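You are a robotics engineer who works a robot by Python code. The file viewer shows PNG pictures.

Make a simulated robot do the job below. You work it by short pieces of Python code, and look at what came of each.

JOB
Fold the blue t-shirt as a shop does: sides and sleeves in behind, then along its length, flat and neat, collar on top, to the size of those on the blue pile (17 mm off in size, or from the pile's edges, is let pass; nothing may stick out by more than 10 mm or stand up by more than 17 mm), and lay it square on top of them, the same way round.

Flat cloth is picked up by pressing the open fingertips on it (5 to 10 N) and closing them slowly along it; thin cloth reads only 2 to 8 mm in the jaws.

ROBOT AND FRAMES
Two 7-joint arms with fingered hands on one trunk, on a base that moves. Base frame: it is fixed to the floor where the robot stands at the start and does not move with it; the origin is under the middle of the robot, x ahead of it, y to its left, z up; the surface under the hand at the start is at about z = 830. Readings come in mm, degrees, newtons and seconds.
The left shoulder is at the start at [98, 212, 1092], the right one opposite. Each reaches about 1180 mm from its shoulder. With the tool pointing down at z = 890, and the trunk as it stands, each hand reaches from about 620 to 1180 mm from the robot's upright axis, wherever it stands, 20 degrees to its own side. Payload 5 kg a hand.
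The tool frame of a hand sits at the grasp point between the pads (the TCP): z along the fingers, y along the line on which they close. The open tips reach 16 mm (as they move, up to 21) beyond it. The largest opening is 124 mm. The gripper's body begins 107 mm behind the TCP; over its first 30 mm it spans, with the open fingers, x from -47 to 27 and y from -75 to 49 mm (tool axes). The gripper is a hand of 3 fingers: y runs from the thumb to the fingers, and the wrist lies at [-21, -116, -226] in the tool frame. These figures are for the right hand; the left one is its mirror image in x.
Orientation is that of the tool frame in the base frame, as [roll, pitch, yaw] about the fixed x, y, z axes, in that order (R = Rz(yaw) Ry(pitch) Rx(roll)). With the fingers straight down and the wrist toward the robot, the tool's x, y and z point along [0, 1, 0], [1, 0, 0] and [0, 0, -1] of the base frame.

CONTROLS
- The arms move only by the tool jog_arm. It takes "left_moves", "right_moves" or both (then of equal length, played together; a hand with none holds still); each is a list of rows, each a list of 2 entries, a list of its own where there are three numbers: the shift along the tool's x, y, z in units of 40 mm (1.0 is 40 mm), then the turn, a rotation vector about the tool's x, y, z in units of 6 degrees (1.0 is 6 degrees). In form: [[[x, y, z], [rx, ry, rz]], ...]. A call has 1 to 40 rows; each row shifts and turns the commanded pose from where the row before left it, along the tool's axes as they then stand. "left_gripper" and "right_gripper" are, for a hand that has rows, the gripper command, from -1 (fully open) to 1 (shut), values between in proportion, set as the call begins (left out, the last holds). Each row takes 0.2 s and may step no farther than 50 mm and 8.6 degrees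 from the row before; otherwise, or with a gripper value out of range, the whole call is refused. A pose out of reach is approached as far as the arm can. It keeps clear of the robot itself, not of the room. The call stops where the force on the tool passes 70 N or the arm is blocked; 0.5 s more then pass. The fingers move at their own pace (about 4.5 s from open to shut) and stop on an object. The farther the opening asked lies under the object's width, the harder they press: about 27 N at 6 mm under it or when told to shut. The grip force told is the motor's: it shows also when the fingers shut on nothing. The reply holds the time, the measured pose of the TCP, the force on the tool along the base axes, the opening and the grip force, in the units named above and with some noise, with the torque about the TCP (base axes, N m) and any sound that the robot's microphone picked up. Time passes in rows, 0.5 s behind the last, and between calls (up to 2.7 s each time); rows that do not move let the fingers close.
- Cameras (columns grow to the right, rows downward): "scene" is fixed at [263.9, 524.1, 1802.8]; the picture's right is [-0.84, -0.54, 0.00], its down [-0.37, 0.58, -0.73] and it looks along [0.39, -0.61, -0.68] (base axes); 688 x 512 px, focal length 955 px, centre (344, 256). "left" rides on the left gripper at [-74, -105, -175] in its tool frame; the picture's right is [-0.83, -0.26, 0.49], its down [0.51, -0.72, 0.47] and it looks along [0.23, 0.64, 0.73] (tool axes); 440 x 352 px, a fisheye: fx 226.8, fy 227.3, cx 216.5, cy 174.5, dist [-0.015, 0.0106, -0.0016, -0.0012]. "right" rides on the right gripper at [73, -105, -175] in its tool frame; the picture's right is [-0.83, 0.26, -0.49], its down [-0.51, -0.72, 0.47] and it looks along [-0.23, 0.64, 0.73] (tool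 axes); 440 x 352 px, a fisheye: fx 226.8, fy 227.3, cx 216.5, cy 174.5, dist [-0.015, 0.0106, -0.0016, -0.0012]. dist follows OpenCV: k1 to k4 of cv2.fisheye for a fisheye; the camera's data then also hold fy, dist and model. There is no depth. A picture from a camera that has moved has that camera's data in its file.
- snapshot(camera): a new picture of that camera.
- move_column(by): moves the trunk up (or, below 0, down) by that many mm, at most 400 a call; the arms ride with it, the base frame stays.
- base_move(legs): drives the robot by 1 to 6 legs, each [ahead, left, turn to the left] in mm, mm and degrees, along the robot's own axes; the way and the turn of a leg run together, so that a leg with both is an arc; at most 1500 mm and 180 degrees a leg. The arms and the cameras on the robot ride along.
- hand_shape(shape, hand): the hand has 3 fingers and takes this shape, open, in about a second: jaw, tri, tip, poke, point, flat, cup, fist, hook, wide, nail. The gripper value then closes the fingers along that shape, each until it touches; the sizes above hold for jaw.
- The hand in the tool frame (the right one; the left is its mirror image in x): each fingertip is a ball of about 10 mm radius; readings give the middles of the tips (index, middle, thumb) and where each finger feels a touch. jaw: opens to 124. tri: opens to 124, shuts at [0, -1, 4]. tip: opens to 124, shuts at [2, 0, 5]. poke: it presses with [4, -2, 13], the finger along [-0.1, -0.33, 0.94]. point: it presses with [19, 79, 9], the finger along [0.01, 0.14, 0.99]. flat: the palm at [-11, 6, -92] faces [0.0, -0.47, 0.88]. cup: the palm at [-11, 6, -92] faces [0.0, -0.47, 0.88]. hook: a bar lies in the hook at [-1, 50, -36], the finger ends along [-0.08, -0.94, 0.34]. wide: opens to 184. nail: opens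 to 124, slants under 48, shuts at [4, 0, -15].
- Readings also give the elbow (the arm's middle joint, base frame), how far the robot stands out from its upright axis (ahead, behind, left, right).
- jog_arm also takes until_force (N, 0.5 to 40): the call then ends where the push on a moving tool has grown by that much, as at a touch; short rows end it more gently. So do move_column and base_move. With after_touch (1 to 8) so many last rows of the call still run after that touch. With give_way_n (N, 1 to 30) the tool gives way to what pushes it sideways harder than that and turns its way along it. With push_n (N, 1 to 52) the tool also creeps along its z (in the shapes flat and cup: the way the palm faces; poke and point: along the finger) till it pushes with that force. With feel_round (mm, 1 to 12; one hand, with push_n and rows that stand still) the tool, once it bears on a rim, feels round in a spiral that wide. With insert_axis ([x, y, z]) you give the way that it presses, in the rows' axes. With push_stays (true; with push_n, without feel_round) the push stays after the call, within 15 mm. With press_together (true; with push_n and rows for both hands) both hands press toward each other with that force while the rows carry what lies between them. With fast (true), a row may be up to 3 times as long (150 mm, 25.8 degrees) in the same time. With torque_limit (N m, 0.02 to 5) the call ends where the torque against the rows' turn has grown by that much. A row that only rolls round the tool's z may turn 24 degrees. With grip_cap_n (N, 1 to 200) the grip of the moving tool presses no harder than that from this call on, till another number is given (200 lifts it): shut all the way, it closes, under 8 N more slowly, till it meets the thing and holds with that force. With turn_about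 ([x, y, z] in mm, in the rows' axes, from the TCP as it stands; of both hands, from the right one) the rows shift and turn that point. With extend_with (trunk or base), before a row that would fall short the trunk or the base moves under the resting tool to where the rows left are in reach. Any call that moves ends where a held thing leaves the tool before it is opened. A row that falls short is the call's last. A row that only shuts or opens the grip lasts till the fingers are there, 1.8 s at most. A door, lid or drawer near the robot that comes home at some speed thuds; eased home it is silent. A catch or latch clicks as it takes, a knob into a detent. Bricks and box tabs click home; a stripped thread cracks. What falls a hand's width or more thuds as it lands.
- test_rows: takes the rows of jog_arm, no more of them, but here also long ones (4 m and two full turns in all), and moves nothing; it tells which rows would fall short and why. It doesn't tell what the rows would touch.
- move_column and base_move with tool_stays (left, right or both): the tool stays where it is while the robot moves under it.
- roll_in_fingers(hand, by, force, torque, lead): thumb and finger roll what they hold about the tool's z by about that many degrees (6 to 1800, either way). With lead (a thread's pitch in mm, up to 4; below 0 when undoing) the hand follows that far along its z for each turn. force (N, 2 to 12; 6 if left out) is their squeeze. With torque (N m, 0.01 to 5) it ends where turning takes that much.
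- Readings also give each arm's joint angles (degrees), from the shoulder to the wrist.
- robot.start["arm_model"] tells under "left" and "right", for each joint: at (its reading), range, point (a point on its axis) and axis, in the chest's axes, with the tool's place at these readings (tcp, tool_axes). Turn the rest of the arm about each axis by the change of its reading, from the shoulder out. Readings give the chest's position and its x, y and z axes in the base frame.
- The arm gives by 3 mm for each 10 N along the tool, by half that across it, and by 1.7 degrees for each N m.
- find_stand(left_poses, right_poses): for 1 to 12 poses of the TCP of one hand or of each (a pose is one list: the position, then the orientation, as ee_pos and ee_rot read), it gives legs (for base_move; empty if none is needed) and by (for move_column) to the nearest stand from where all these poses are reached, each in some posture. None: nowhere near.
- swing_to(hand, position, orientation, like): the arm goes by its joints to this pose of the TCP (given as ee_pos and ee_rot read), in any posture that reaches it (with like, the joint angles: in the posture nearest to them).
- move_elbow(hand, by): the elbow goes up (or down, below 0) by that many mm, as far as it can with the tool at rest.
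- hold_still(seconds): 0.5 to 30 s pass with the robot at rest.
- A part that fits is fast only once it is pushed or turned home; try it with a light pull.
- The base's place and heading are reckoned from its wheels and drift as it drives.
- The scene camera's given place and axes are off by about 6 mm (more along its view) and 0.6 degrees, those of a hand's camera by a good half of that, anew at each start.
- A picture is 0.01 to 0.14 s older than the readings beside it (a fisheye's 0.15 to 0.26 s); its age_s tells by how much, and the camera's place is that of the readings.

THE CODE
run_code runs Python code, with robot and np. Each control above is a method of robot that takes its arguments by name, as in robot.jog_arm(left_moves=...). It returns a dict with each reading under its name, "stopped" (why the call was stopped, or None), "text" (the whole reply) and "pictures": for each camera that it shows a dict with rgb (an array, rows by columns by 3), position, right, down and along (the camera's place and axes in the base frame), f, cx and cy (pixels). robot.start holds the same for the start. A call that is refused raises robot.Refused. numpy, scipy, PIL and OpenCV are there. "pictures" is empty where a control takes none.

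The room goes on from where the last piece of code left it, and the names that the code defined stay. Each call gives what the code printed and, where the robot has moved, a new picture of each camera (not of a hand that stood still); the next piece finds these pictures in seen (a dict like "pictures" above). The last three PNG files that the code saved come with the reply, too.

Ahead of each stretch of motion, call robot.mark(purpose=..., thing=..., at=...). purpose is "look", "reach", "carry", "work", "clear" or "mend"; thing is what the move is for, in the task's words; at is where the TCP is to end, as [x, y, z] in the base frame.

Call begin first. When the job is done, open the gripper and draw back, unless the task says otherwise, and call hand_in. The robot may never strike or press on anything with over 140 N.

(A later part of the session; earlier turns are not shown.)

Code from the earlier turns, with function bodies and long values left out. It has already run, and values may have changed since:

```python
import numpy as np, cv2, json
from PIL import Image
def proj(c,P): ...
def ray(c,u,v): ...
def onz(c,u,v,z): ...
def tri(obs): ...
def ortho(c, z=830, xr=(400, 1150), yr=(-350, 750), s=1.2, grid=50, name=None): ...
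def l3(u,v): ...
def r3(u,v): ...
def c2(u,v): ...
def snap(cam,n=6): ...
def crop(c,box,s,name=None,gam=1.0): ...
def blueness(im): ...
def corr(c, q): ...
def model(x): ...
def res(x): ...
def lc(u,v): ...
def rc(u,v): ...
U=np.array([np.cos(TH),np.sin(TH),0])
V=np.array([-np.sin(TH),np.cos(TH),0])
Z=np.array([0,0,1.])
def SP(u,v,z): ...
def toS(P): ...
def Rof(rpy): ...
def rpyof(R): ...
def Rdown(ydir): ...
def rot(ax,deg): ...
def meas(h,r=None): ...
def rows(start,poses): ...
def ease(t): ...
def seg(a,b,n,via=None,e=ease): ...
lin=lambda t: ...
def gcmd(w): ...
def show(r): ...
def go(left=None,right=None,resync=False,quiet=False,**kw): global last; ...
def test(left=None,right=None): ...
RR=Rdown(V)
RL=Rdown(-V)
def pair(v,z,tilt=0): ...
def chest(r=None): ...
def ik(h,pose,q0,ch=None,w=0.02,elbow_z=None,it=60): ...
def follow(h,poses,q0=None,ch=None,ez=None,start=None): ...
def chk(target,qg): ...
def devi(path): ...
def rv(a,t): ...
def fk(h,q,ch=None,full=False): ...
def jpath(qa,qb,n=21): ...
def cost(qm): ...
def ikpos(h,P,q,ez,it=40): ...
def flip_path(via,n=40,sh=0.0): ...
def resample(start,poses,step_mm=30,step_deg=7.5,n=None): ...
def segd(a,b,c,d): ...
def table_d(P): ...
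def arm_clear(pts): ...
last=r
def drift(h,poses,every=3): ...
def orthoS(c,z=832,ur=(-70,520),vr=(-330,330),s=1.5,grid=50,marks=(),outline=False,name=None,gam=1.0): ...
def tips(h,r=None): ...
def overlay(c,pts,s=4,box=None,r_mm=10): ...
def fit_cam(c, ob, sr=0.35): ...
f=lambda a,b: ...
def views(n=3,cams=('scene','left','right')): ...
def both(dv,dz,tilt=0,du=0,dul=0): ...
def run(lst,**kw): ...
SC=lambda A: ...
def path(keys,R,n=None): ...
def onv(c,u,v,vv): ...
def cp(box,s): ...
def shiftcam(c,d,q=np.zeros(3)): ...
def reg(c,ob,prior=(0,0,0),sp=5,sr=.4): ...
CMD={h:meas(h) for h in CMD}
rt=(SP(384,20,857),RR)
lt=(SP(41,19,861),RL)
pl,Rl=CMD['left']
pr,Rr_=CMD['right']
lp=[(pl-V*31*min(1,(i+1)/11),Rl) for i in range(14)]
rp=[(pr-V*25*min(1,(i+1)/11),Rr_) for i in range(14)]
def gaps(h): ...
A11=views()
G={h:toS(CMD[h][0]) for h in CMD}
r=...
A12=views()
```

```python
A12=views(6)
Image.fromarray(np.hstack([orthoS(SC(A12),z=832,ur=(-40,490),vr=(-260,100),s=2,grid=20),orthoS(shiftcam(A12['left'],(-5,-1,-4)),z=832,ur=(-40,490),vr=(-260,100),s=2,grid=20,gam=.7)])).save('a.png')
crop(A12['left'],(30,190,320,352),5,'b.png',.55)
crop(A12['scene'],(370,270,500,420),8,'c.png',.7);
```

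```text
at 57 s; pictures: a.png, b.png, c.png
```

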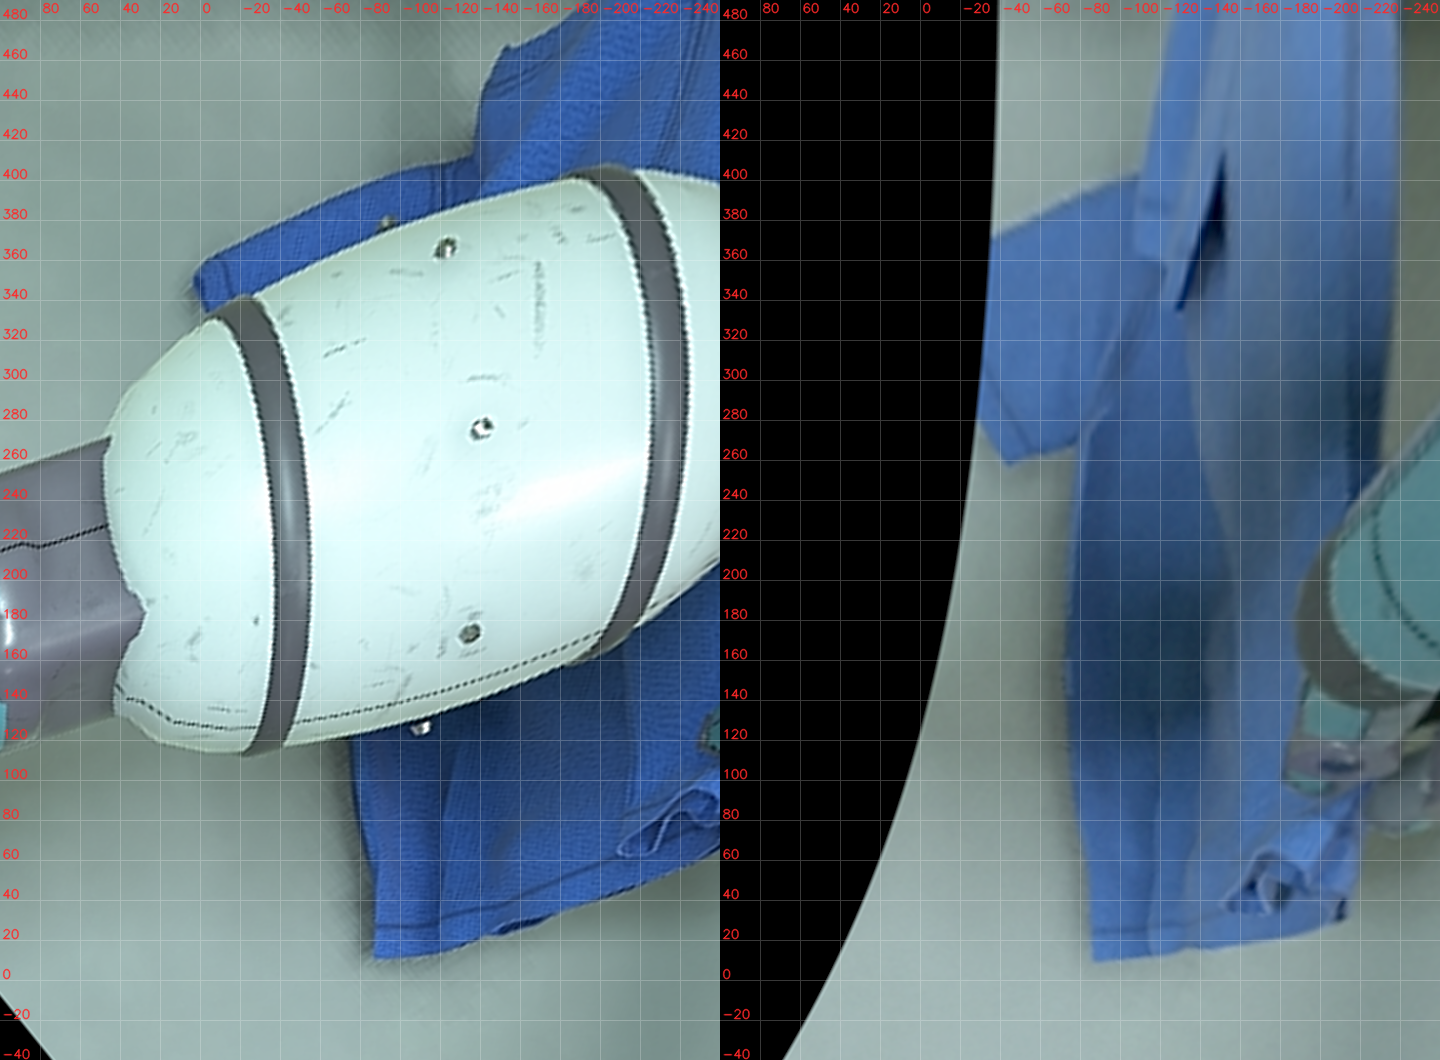

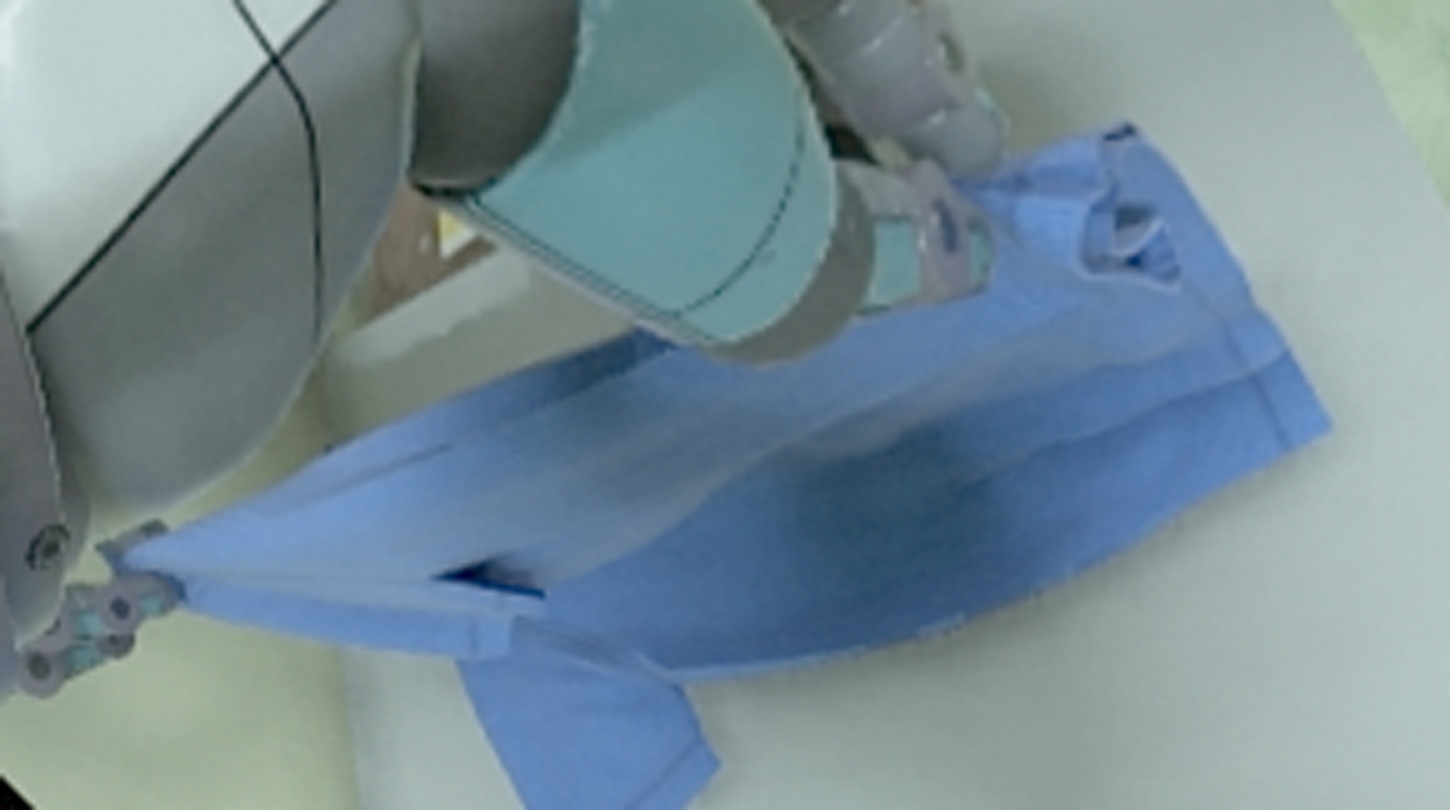

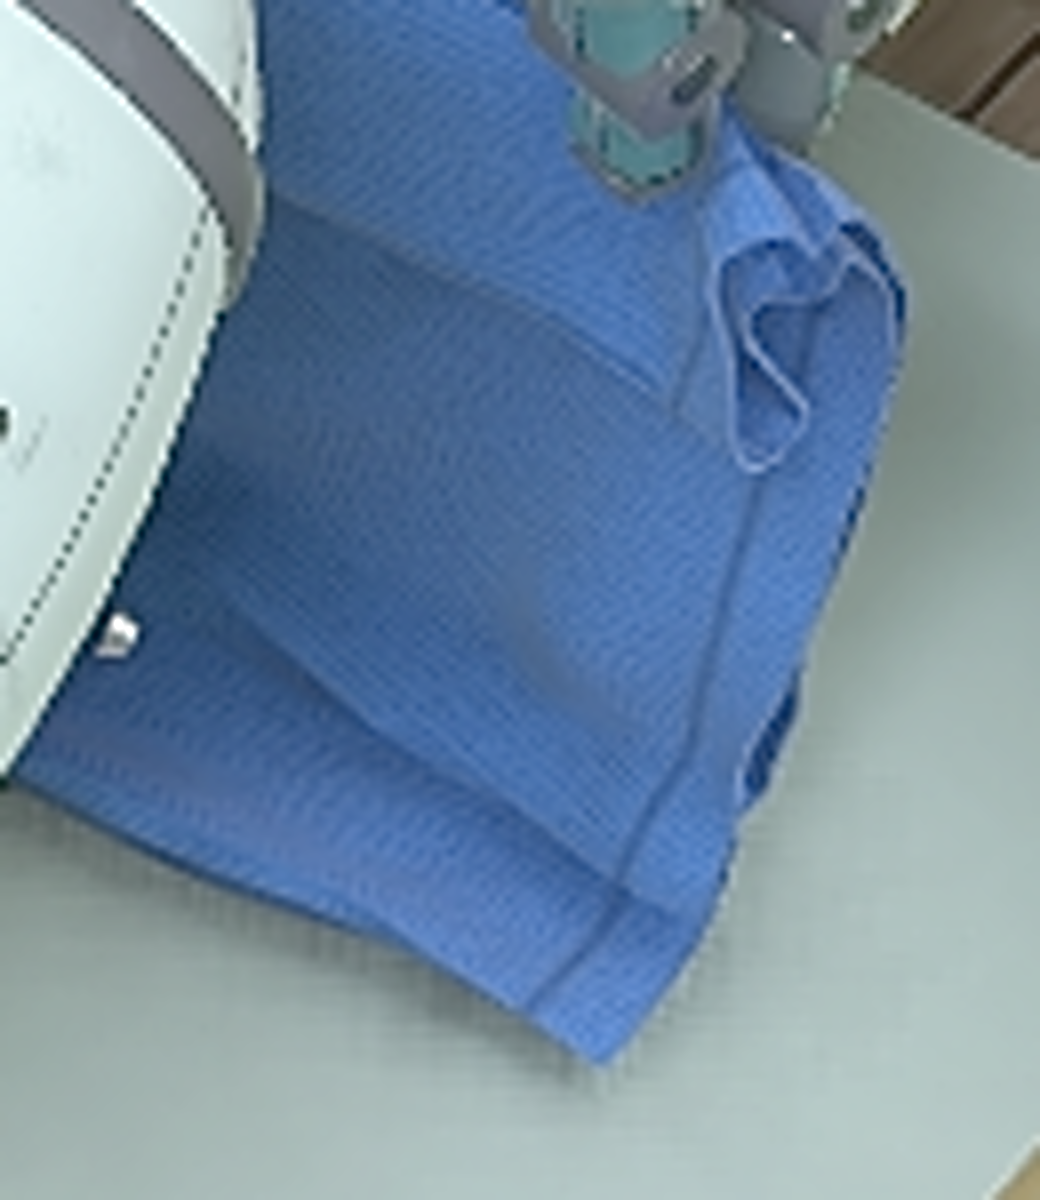

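```python
CMD={h:meas(h) for h in CMD}
K=[(-140,994,0),(-148,988,0),(-151,982,0),(-146,975,0),(-135,966,1),(-121,956,2),(-106,945,4),(-91,933,6),(-76,920,8),(-61,907,10),(-46,894,12),(-32,882,14),(-19,871,16),(-7,862,18),(3,856,19),(10,853,20),(15,852,20)]
lp=[(SP(41,v-6,z+7),rot(U,-t)@RL) for v,z,t in K]; rp=[(SP(384,v,z),rot(U,-t)@RR) for v,z,t in K]
drift('right',rp,5); drift('left',lp,5)
r=robot.test_rows(left_moves=rows(CMD['left'],lp),right_moves=rows(CMD['right'],rp)); print(r['text'])
if 'every row is in reach' in r['text']:
    robot.mark(purpose="work",thing="blue t-shirt, lay the left side and sleeve in behind",at=SP(384,15,852).tolist())
    r=go(lp,rp)
    print([l for l in r['text'].split('\n') if any(w in l for w in ('touch','lean','sound','short','left the'))])
    A13=views()
    crop(A13['scene'],(60,160,520,510),3,'a.png',.85)
    Image.fromarray(np.hstack([crop(A13['right'],(0,0,300,352),2.6,gam=.7),crop(A13['left'],(0,0,300,352),2.6,gam=.7)])).save('b.png')
    Image.fromarray(np.hstack([orthoS(SC(A13),z=840,ur=(-40,490),vr=(-220,100),s=1.6,grid=20),orthoS(A13['right'],z=837,ur=(-40,490),vr=(-220,100),s=1.6,grid=20),orthoS(A13['left'],z=844,ur=(-40,490),vr=(-220,100),s=1.6,grid=20)])).save('c.png')
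```

```text
right 0 [126.  32. -68.  45. -71.  93. 113.] err 0 elbow [ 523. -433. 1109.] clear 281
right 5 [124.  31. -69.  47. -72.  90. 114.] err 0 elbow [ 525. -430. 1092.] clear 263
right 10 [123.  25. -75.  49. -79.  86. 119.] err 0 elbow [ 547. -381. 1079.] clear 249
right 15 [123.  18. -80.  45. -84.  85. 123.] err 0 elbow [ 564. -323. 1074.] clear 244
right 16 [123.  17. -80.  45. -85.  85. 123.] err 0 elbow [ 565. -319. 1074.] clear 244
left 0 [120.  12. -67. 100.  94. -76.  -8.] err 0 elbow [ 572.  278. 1059.] clear 229
left 5 [116.  15. -68. 104.  92. -73. -10.] err 0 elbow [ 563.  307. 1027.] clear 197
left 10 [105.  28. -64. 111.  93. -64. -20.] err 0 elbow [512. 406. 949.] clear 131
left 15 [ 95.  36. -60. 113.  99. -58. -32.] err 0 elbow [456. 467. 902.] clear 120
left 16 [ 95.  36. -60. 113.  99. -59. -33.] err 0 elbow [453. 471. 902.] clear 121
every row is in reach
left fingertips at the last pose, as now bent (base frame): [[603.0, -90.0, 855.0], [628.0, -92.0, 856.0], [615.0, -75.0, 849.0]]
right fingertips at the last pose, as now bent (base frame): [[950.0, -109.0, 845.0], [970.0, -113.0, 844.0], [953.0, -128.0, 853.0]]
t 61.1 stopped None
left uvz [ 41.1   8.9 858.9] dcmd [ 0.1 -0.1 -0.1] rpy [159.9  -0.4  -5.9] F [0.8, -0.3, -0.1] w 0.0 gf 27.1
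   tips [[-10.2, 2.5, 5.2], [15.5, 2.9, 3.5], [0.5, -15.2, 3.5]] q [94.8, 36.3, -59.3, 112.9, 99.0, -58.7, -32.9]
right uvz [383.4  14.6 851.7] dcmd [-0.6 -0.4 -0.3] rpy [-159.9   -0.1  174.5] F [-0.9, -0.8, 0.0] w 0.0 gf 27.2
   tips [[4.4, 7.0, 5.4], [-16.2, 4.5, 6.2], [-0.4, -14.2, 3.7]] q [122.6, 17.1, -79.4, 45.1, -84.8, 85.4, 122.9]
[]
at 61 s; pictures: scene, right, left, a.png, b.png, c.png
```

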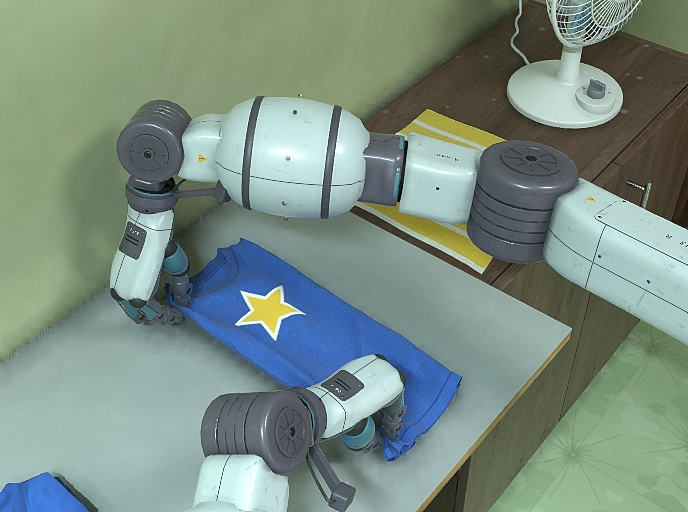

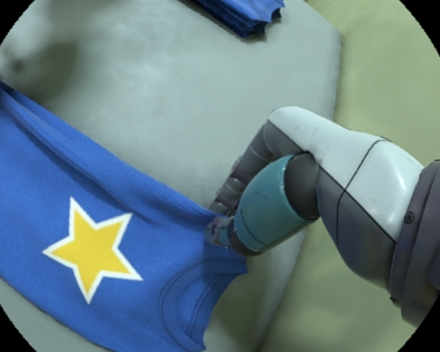

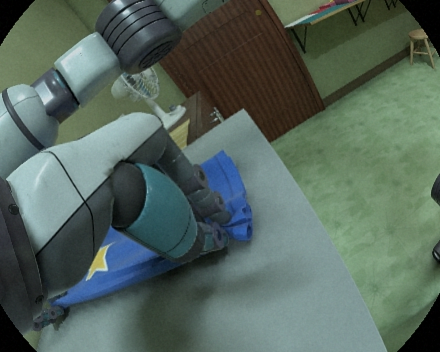

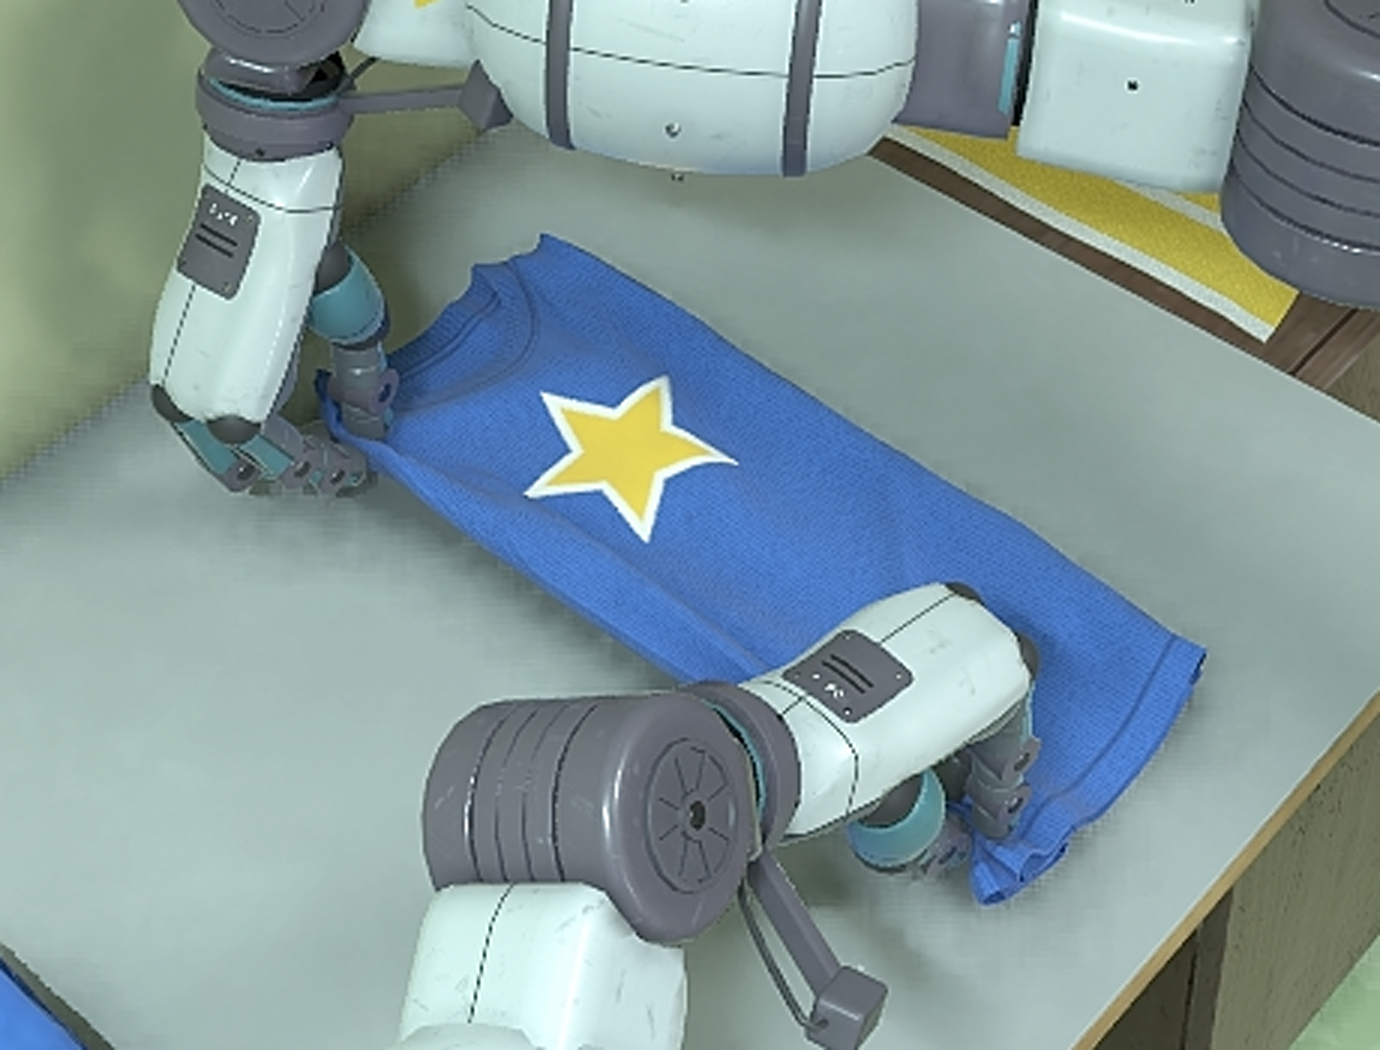

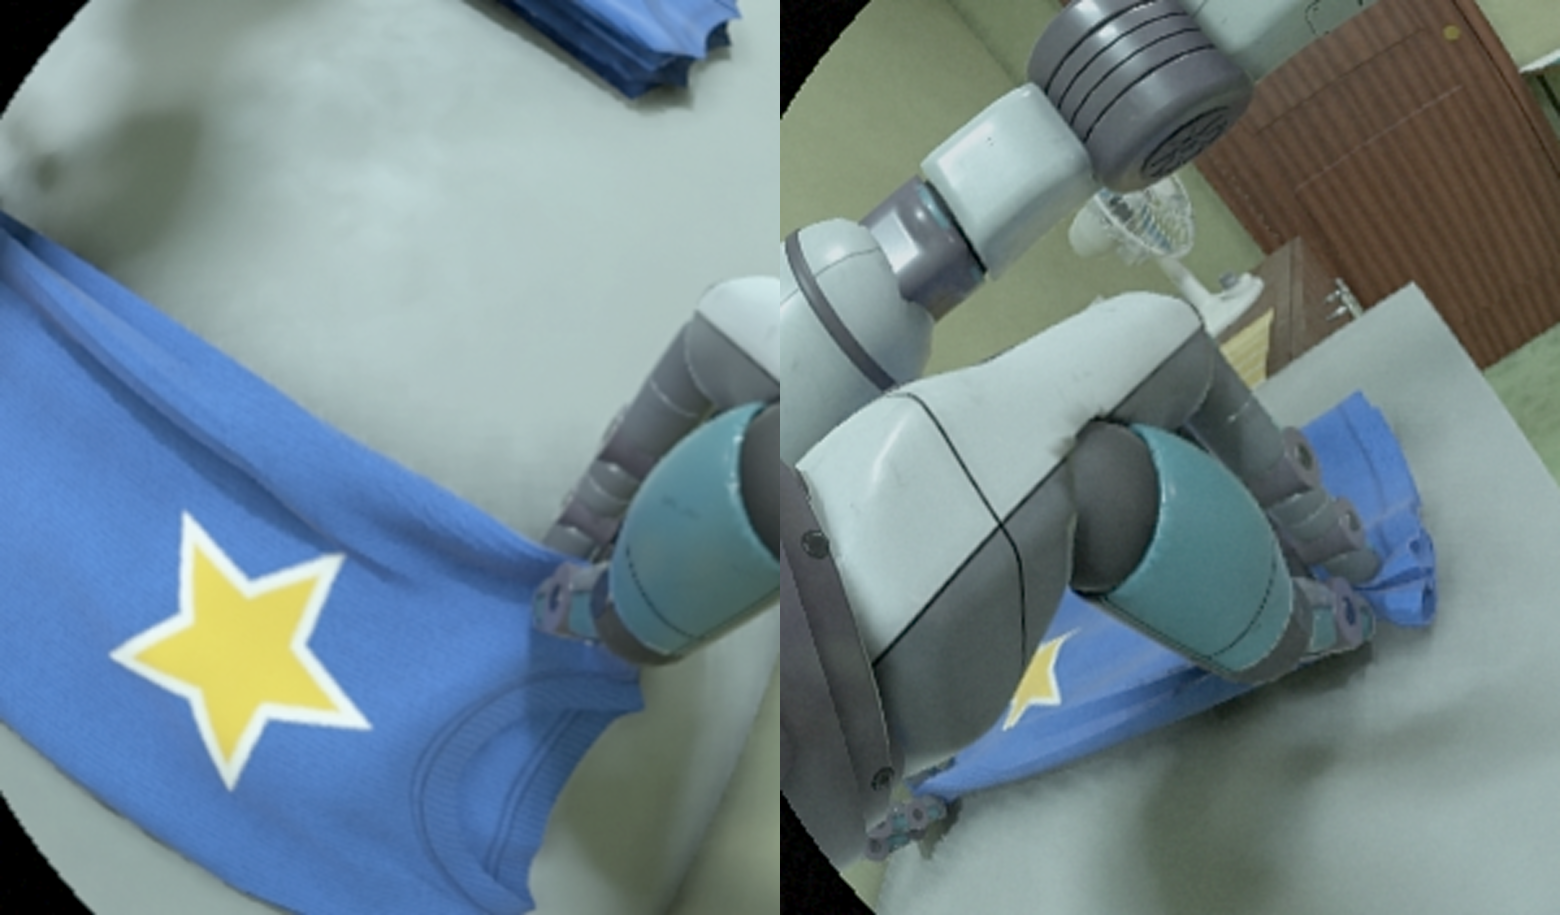

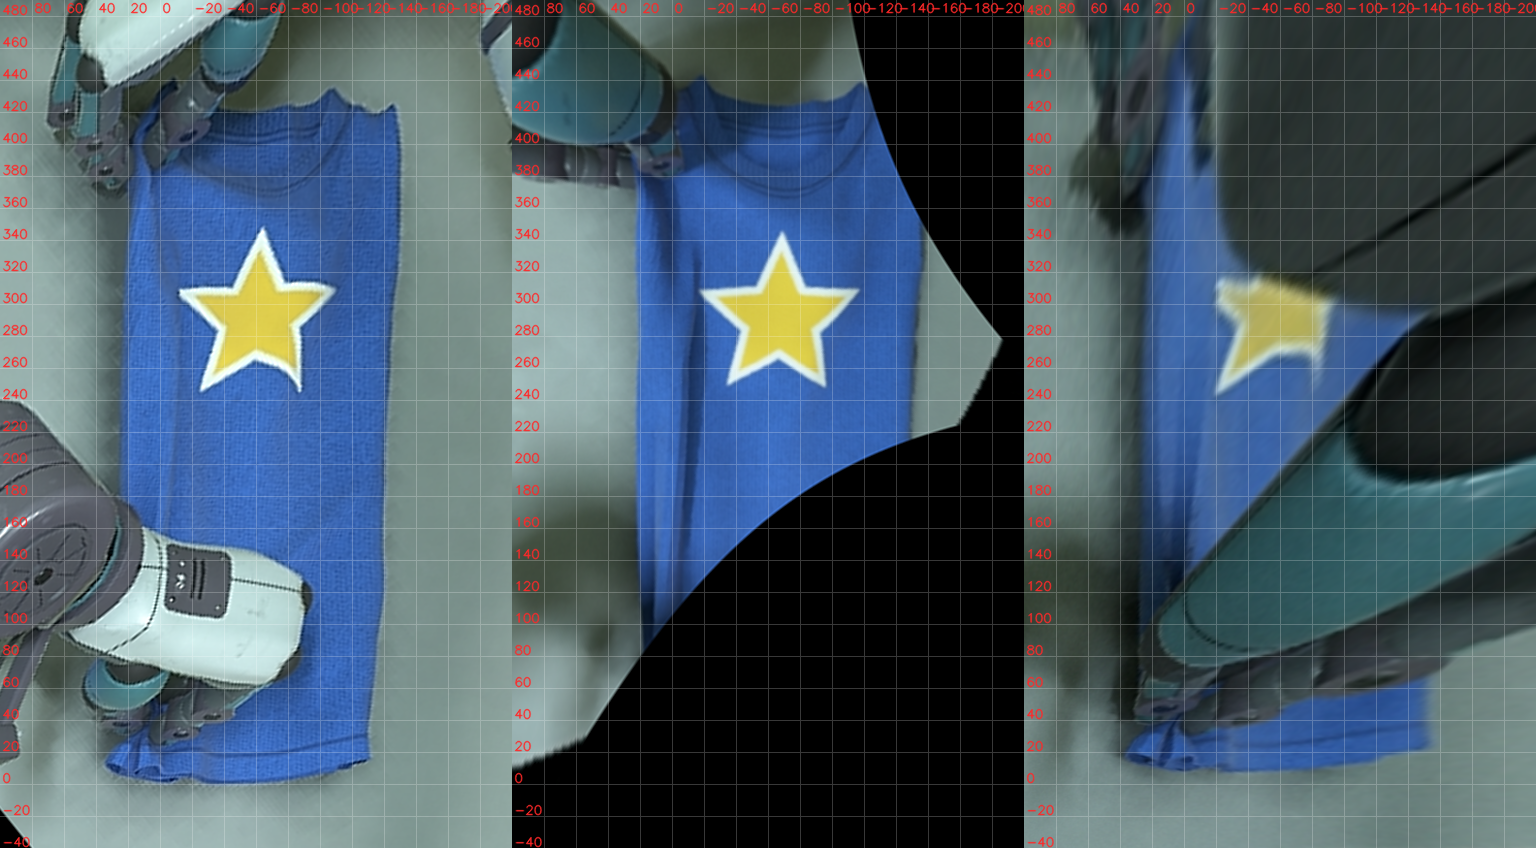

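```python
robot.mark(purpose="clear",thing="blue t-shirt, let go of the left fold",at=SP(360,20,945).tolist())
K=[(3,1,20,0),(6,2,20,0),(9,3,20,0),(13,4,20,0),(17,5,20,0),(21,7,20,0),(25,10,19,0),(29,16,17,0),(32,25,14,0),(33,38,10,.05),(32,53,6,.2),(28,68,3,.45),(24,82,1,.75),(20,92,0,1)]
lp=[(SP(41+25*f,9+v+25*f,859+z),rot(U,-t)@RL) for v,z,t,f in K]; rp=[(SP(384-25*f,15+v-20*f,852+z),rot(U,-t)@RR) for v,z,t,f in K]
r=go(lp,rp,left_gripper=gcmd(66),right_gripper=gcmd(66))
A14=views(6)
crop(A14['scene'],(100,180,520,510),3,'a.png',.85)
Image.fromarray(np.hstack([crop(A14['right'],(0,0,300,352),2.6,gam=.7),crop(A14['left'],(0,0,300,352),2.6,gam=.7)])).save('b.png')
def trio(A,ur=(-40,490),vr=(-220,100),z=840,s=1.6,name='c.png'):
    Image.fromarray(np.hstack([orthoS(SC(A),z=z,ur=ur,vr=vr,s=s,grid=20),orthoS(shiftcam(A['right'],(0,6,3)),z=z,ur=ur,vr=vr,s=s,grid=20),orthoS(shiftcam(A['left'],(-5,-1,-4)),z=z,ur=ur,vr=vr,s=s,grid=20)])).save(name)
trio(A14)
```

```text
t 64.4 stopped None
left uvz [ 66.1  53.6 951.5] dcmd [ 0.  -0.4  0.5] rpy [179.9  -0.2  -5.4] F [0.0, 0.3, -0.5] w 66.6 gf 0.0
   tips [[-8.8, 43.1, 5.2], [16.0, 42.9, 4.8], [-0.4, -44.8, 4.1]] q [112.5, 33.1, -62.7, 108.1, 99.5, -77.9, -22.8]
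right uvz [358.5  14.8 943.6] dcmd [-0.5 -0.2 -0.4] rpy [-179.8   -0.1  174.4] F [-0.2, 0.0, 0.1] w 65.6 gf 0.0
   tips [[7.9, 43.0, 4.4], [-15.1, 42.6, 5.1], [0.2, -43.4, 2.4]] q [121.4, 26.4, -68.4, 56.1, -74.0, 83.0, 124.8]
at 64 s; pictures: scene, right, left, a.png, b.png, c.png
```

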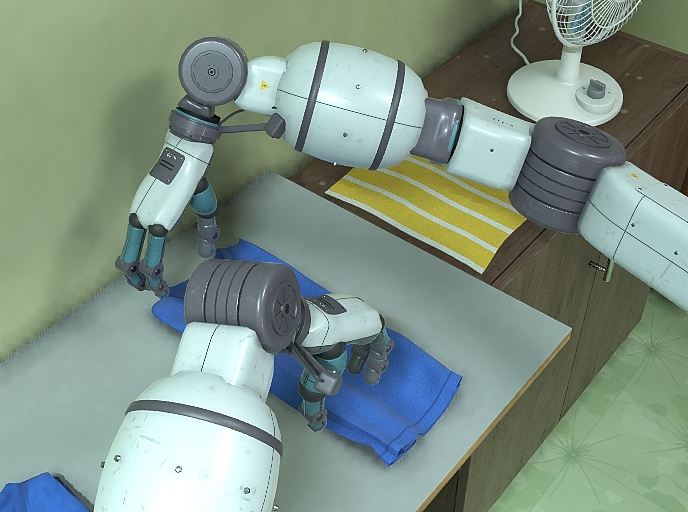

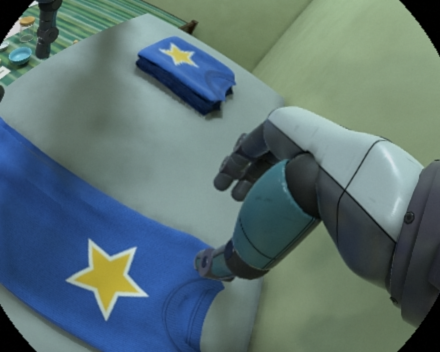

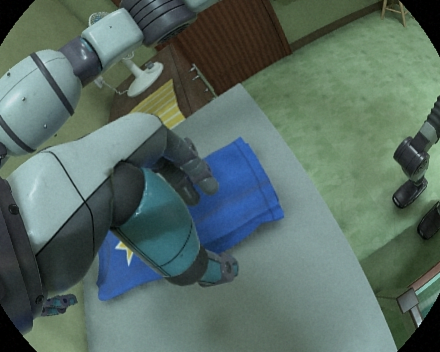

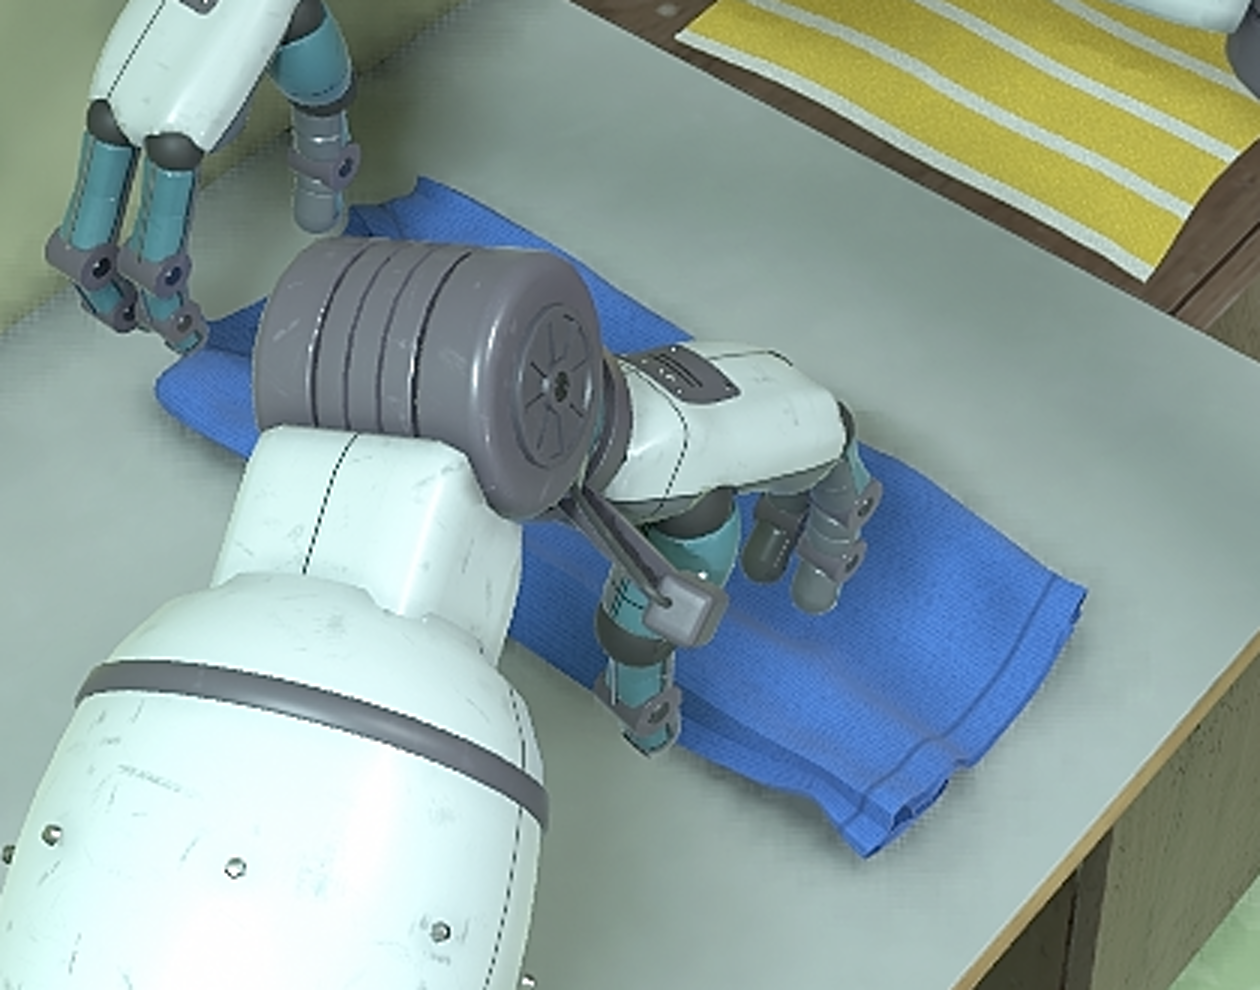

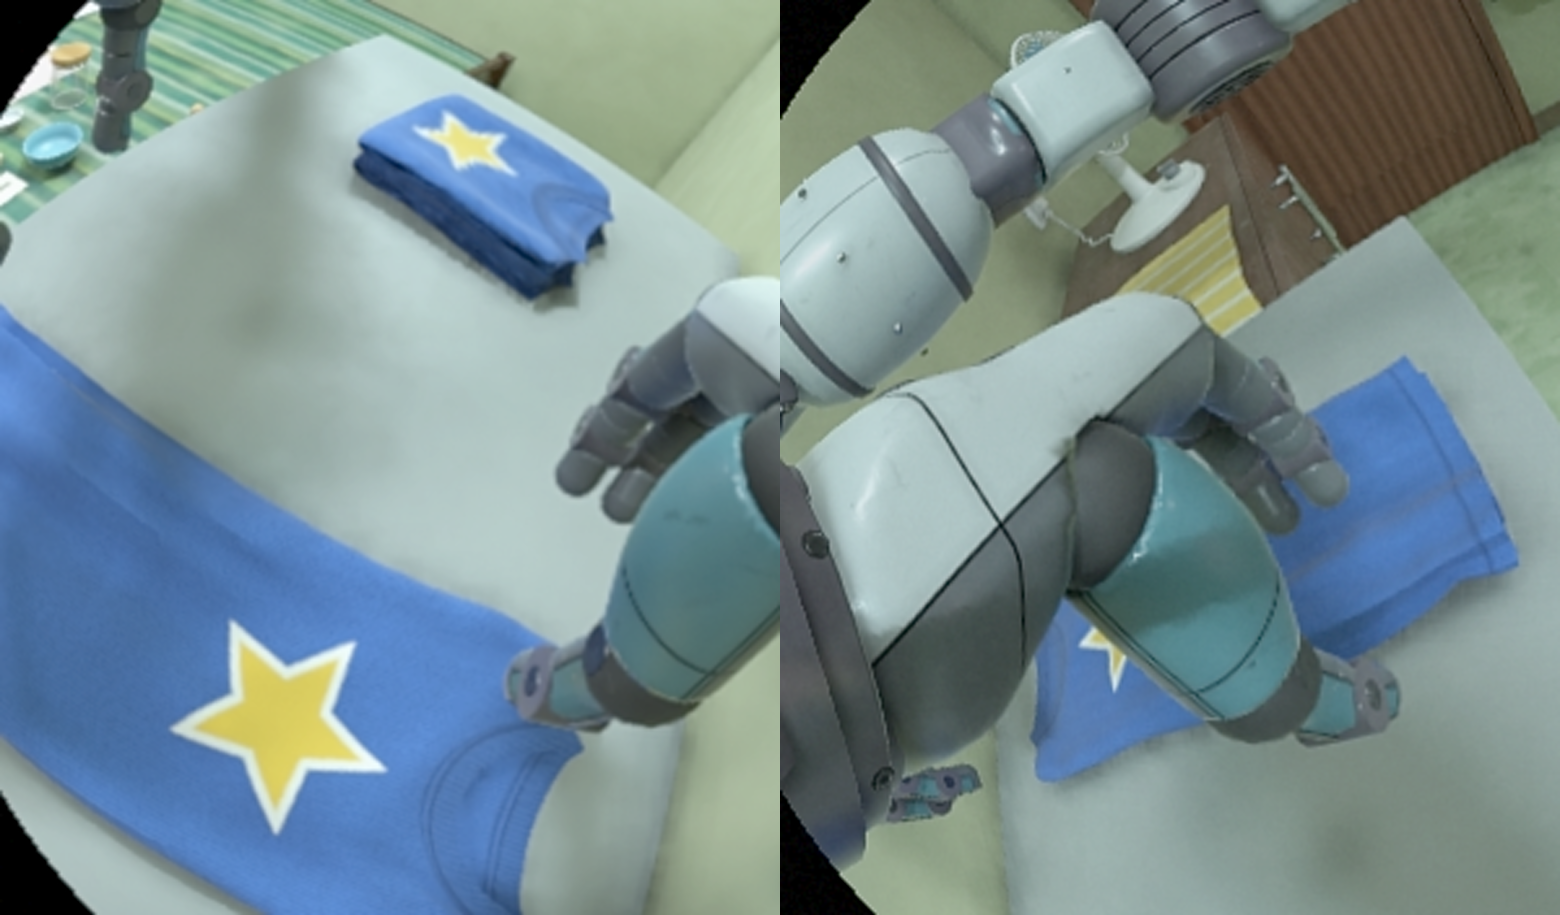

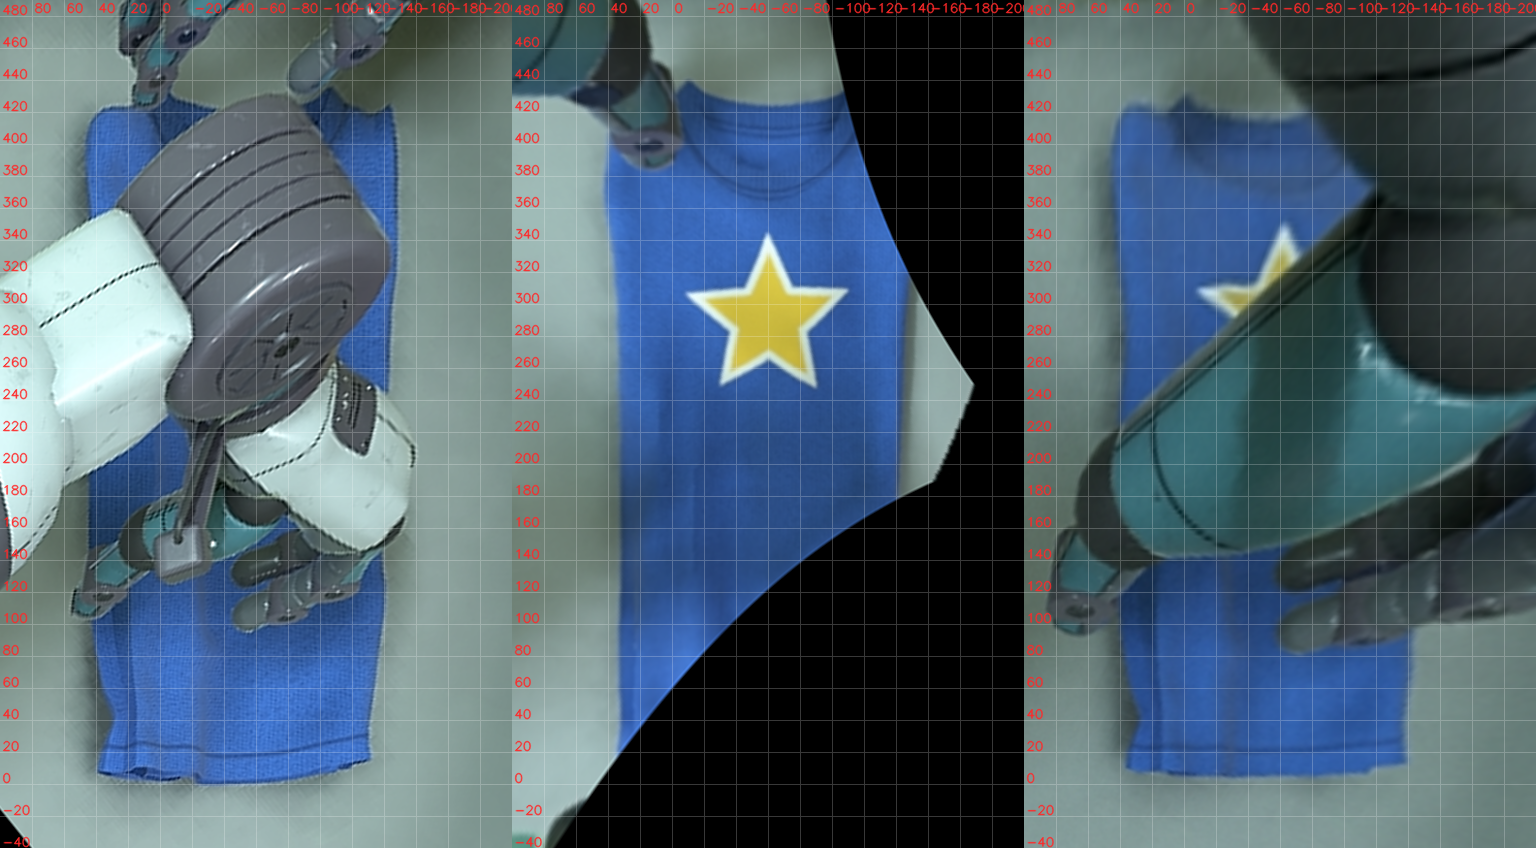

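```python
CMD={h:meas(h) for h in CMD}; CH=chest()
def Rb(h,yaw,roll,pitch=0,head=0):
    sg=1 if h=='right' else -1
    R0=Rdown(rot(Z,sg*yaw+head)@U); Uh=rot(Z,head)@U; Vh=rot(Z,head)@V
    return rot(Vh,-pitch)@rot(R0[:,1],sg*roll)@R0
def camp(h,pose): return pose[0]+pose[1]@np.array([73 if h=='right' else -74,-105,-175])
def keyposes(h,yaw,roll):
    v=-114 if h=='right' else 11; vp=327 if h=='right' else 452
    return [(SP(214,v,930),Rb(h,yaw,roll)),(SP(214,v,848),Rb(h,yaw,roll)),(SP(350,v,1080),Rb(h,yaw,roll)),(SP(350,vp,1110),Rb(h,yaw,roll,0,-3)),(SP(125,vp,890),Rb(h,yaw,roll,25,-3))]
for yaw,roll in ((20,3),(10,8),(0,15)):
    print('---',yaw,roll,'cams',np.linalg.norm(camp('right',keyposes('right',yaw,roll)[1])-camp('left',keyposes('left',yaw,roll)[1])).round())
    kp=keyposes('right',yaw,roll); q,_,_=ik('right',kp[0],np.array([112,45,-50,90,-100,90,-150.]),CH,elbow_z=1060)
    follow('right',kp,q,CH)
kp=keyposes('left',20,3); follow('left',kp);
```

```text
--- 20 3 cams 76.0
right [ 214. -114.  930.] q [ 117.   59.  -71.  111. -111.   71. -140.] err 0 elbow [ 373. -603. 1060.] 
right [ 214. -114.  848.] q [ 111.   59.  -74.  112. -117.   65. -139.] err 0 elbow [ 364. -606. 1031.] 
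right [ 350. -114. 1080.] q [ 129.   44.  -68.   82. -103.   79. -157.] err 0 elbow [ 464. -520. 1125.] 
right [ 350.  327. 1110.] q [ 137.   -1.  -74.   51. -113.   79. -139.] err 0 elbow [ 565. -169. 1193.] 
right [125. 327. 890.] q [ 125.   10.  -95.  110. -153.   90.  -92.] err 0 elbow [ 575. -261. 1085.] 
--- 10 8 cams 66.0
right [ 214. -114.  930.] q [ 116.   59.  -71.  112. -113.   72. -128.] err 0 elbow [ 368. -607. 1060.] 
right [ 214. -114.  848.] q [ 110.   60.  -74.  113. -120.   65. -126.] err 0 elbow [ 359. -609. 1031.] 
right [ 350. -114. 1080.] q [ 129.   45.  -68.   83. -105.   79. -145.] err 0 elbow [ 459. -526. 1124.] 
right [ 350.  327. 1110.] q [ 136.   -0.  -75.   53. -115.   80. -126.] err 0 elbow [ 566. -177. 1190.] 
right [125. 327. 890.] q [ 125.   10.  -95.  110. -154.   92.  -80.] err 0 elbow [ 575. -260. 1081.] 
--- 0 15 cams 74.0
right [ 214. -114.  930.] q [ 116.   61.  -72.  114. -116.   70. -115.] err 0 elbow [ 356. -614. 1060.] 
right [ 214. -114.  848.] q [ 110.   62.  -75.  114. -122.   64. -113.] err 0 elbow [ 348. -616. 1032.] 
right [ 350. -114. 1080.] q [ 128.   47.  -69.   86. -107.   77. -131.] err 0 elbow [ 449. -538. 1121.] 
right [ 350.  327. 1110.] q [ 136.    2.  -75.   58. -117.   80. -111.] err 0 elbow [ 568. -195. 1186.] 
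right [125. 327. 890.] q [ 124.   11.  -96.  112. -157.   94.  -67.] err 0 elbow [ 574. -265. 1075.] 
left [214.  11. 930.] q [118.  25. -72. 100.  59. -78.  49.] err 0 elbow [ 544.  379. 1040.] 
left [214.  11. 848.] q [112.  25. -75. 101.  54. -74.  50.] err 0 elbow [534. 384. 997.] 
left [ 350.   11. 1080.] q [129.  12. -68.  68.  69. -79.  29.] err 0 elbow [ 570.  282. 1137.] 
left [ 350.  452. 1110.] q [129.  38. -59.  58.  83. -83. -10.] err 0 elbow [ 491.  483. 1132.] 
left [125. 452. 890.] q [ 91.  81. -57. 119.  65. -32.  16.] err 0 elbow [ 194.  679. 1049.]
at 64 s; pictures: none, as the robot has not moved
```

```python
qn=np.array(last['right_joint angles'])
tg=(SP(214,-120,945),Rb('right',20,3))
qg,err,pts=ik('right',tg,np.array([117,59,-71,111,-111,71,-140.]),CH,elbow_z=1075); print(qg,err)
body=np.array(last['right_fingertips']+[[0,65,-35],[0,-60,-40],[73,-105,-175],[-20,50,-110]])
pl,Rl=meas('left'); lbody=np.array([pl+Rl@np.array(b) for b in last['left_fingertips']+[[0,65,-35],[0,50,-110],[21,-116,-226],[-74,-105,-175]]])
pth=jpath(qn,qg,13); print('dev',devi(pth))
for P,R,pts,_ in pth:
    B=P+body@R.T; s=np.array([toS(b) for b in B])
    print(toS(P),'zmin %.0f umax %.0f dleft %.0f'%(s[:,2].min(),s[:,0].max(),np.linalg.norm(B[:,None]-lbody[None],axis=2).min()),'elbow z %.0f'%pts[3][2])
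```

```text
[ 119.8   59.4  -72.9  110.9 -108.9   70.9 -140.9] 6.511573401318948e-06
dev 74.94024993908869
[358.4  14.7 943.5] zmin 938 umax 379 dleft 246 elbow z 1072
[374.5  -9.7 940.4] zmin 930 umax 388 dleft 264 elbow z 1072
[389.7 -27.3 944.1] zmin 925 umax 414 dleft 251 elbow z 1071
[400.2 -37.9 953.1] zmin 925 umax 431 dleft 227 elbow z 1071
[403.  -42.  964.9] zmin 929 umax 434 dleft 220 elbow z 1071
[396.4 -41.7 976.3] zmin 936 umax 421 dleft 231 elbow z 1071
[380.1 -39.8 984.5] zmin 940 umax 393 dleft 252 elbow z 1071
[355.6 -39.3 987.6] zmin 945 umax 368 dleft 272 elbow z 1071
[325.4 -43.1 984.7] zmin 945 umax 351 dleft 233 elbow z 1072
[293.1 -53.1 976.7] zmin 944 umax 340 dleft 191 elbow z 1072
[262.  -70.1 965.5] zmin 942 umax 325 dleft 158 elbow z 1073
[235.1 -93.2 954. ] zmin 940 umax 304 dleft 149 elbow z 1074
[ 214. -120.  945.] zmin 939 umax 276 dleft 121 elbow z 1075
at 64 s; pictures: none, as the robot has not moved
```

```python
robot.mark(purpose="reach",thing="blue t-shirt, middle of the strip for the cross fold",at=SP(214,-120,848).tolist())
r=robot.swing_to(hand='right',position=tg[0].tolist(),orientation=rpyof(tg[1]).tolist(),like=qg.tolist()); last=r
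CMD={h:meas(h) for h in CMD}; show(r); print(r['right_elbow'],[l for l in r['text'].split('\n') if any(w in l for w in ('touch','lean','sound','short','swing'))])
A15=views(5)
trio(A15)
Image.fromarray(np.hstack([crop(A15['right'],(0,0,440,352),1.8,gam=.7),crop(A15['scene'],(100,180,520,510),1.92,gam=.8)[:634]])).save('b.png')
```

```text
t 71.3 stopped None
left uvz [ 66.2  53.6 951.2] dcmd [0. 0. 0.] rpy [179.9  -0.2  -5.4] F [0.1, 0.3, -0.4] w 66.6 gf 0.0
   tips [[-8.8, 43.1, 5.2], [16.0, 42.9, 4.8], [-0.4, -44.8, 4.1]] q [112.5, 33.1, -62.8, 108.1, 99.4, -77.8, -22.8]
right uvz [ 214.6 -119.8  944.6] dcmd [0. 0. 0.] rpy [179.8  -3.2 104.4] F [0.0, 0.2, -0.2] w 65.6 gf 0.1
   tips [[7.9, 43.0, 4.4], [-15.1, 42.6, 5.1], [0.2, -43.4, 2.4]] q [117.9, 59.3, -70.7, 110.9, -109.3, 71.5, -141.2]
[370.1, -605.8, 1068.1] []
at 71 s; pictures: scene, right, c.png, b.png
```

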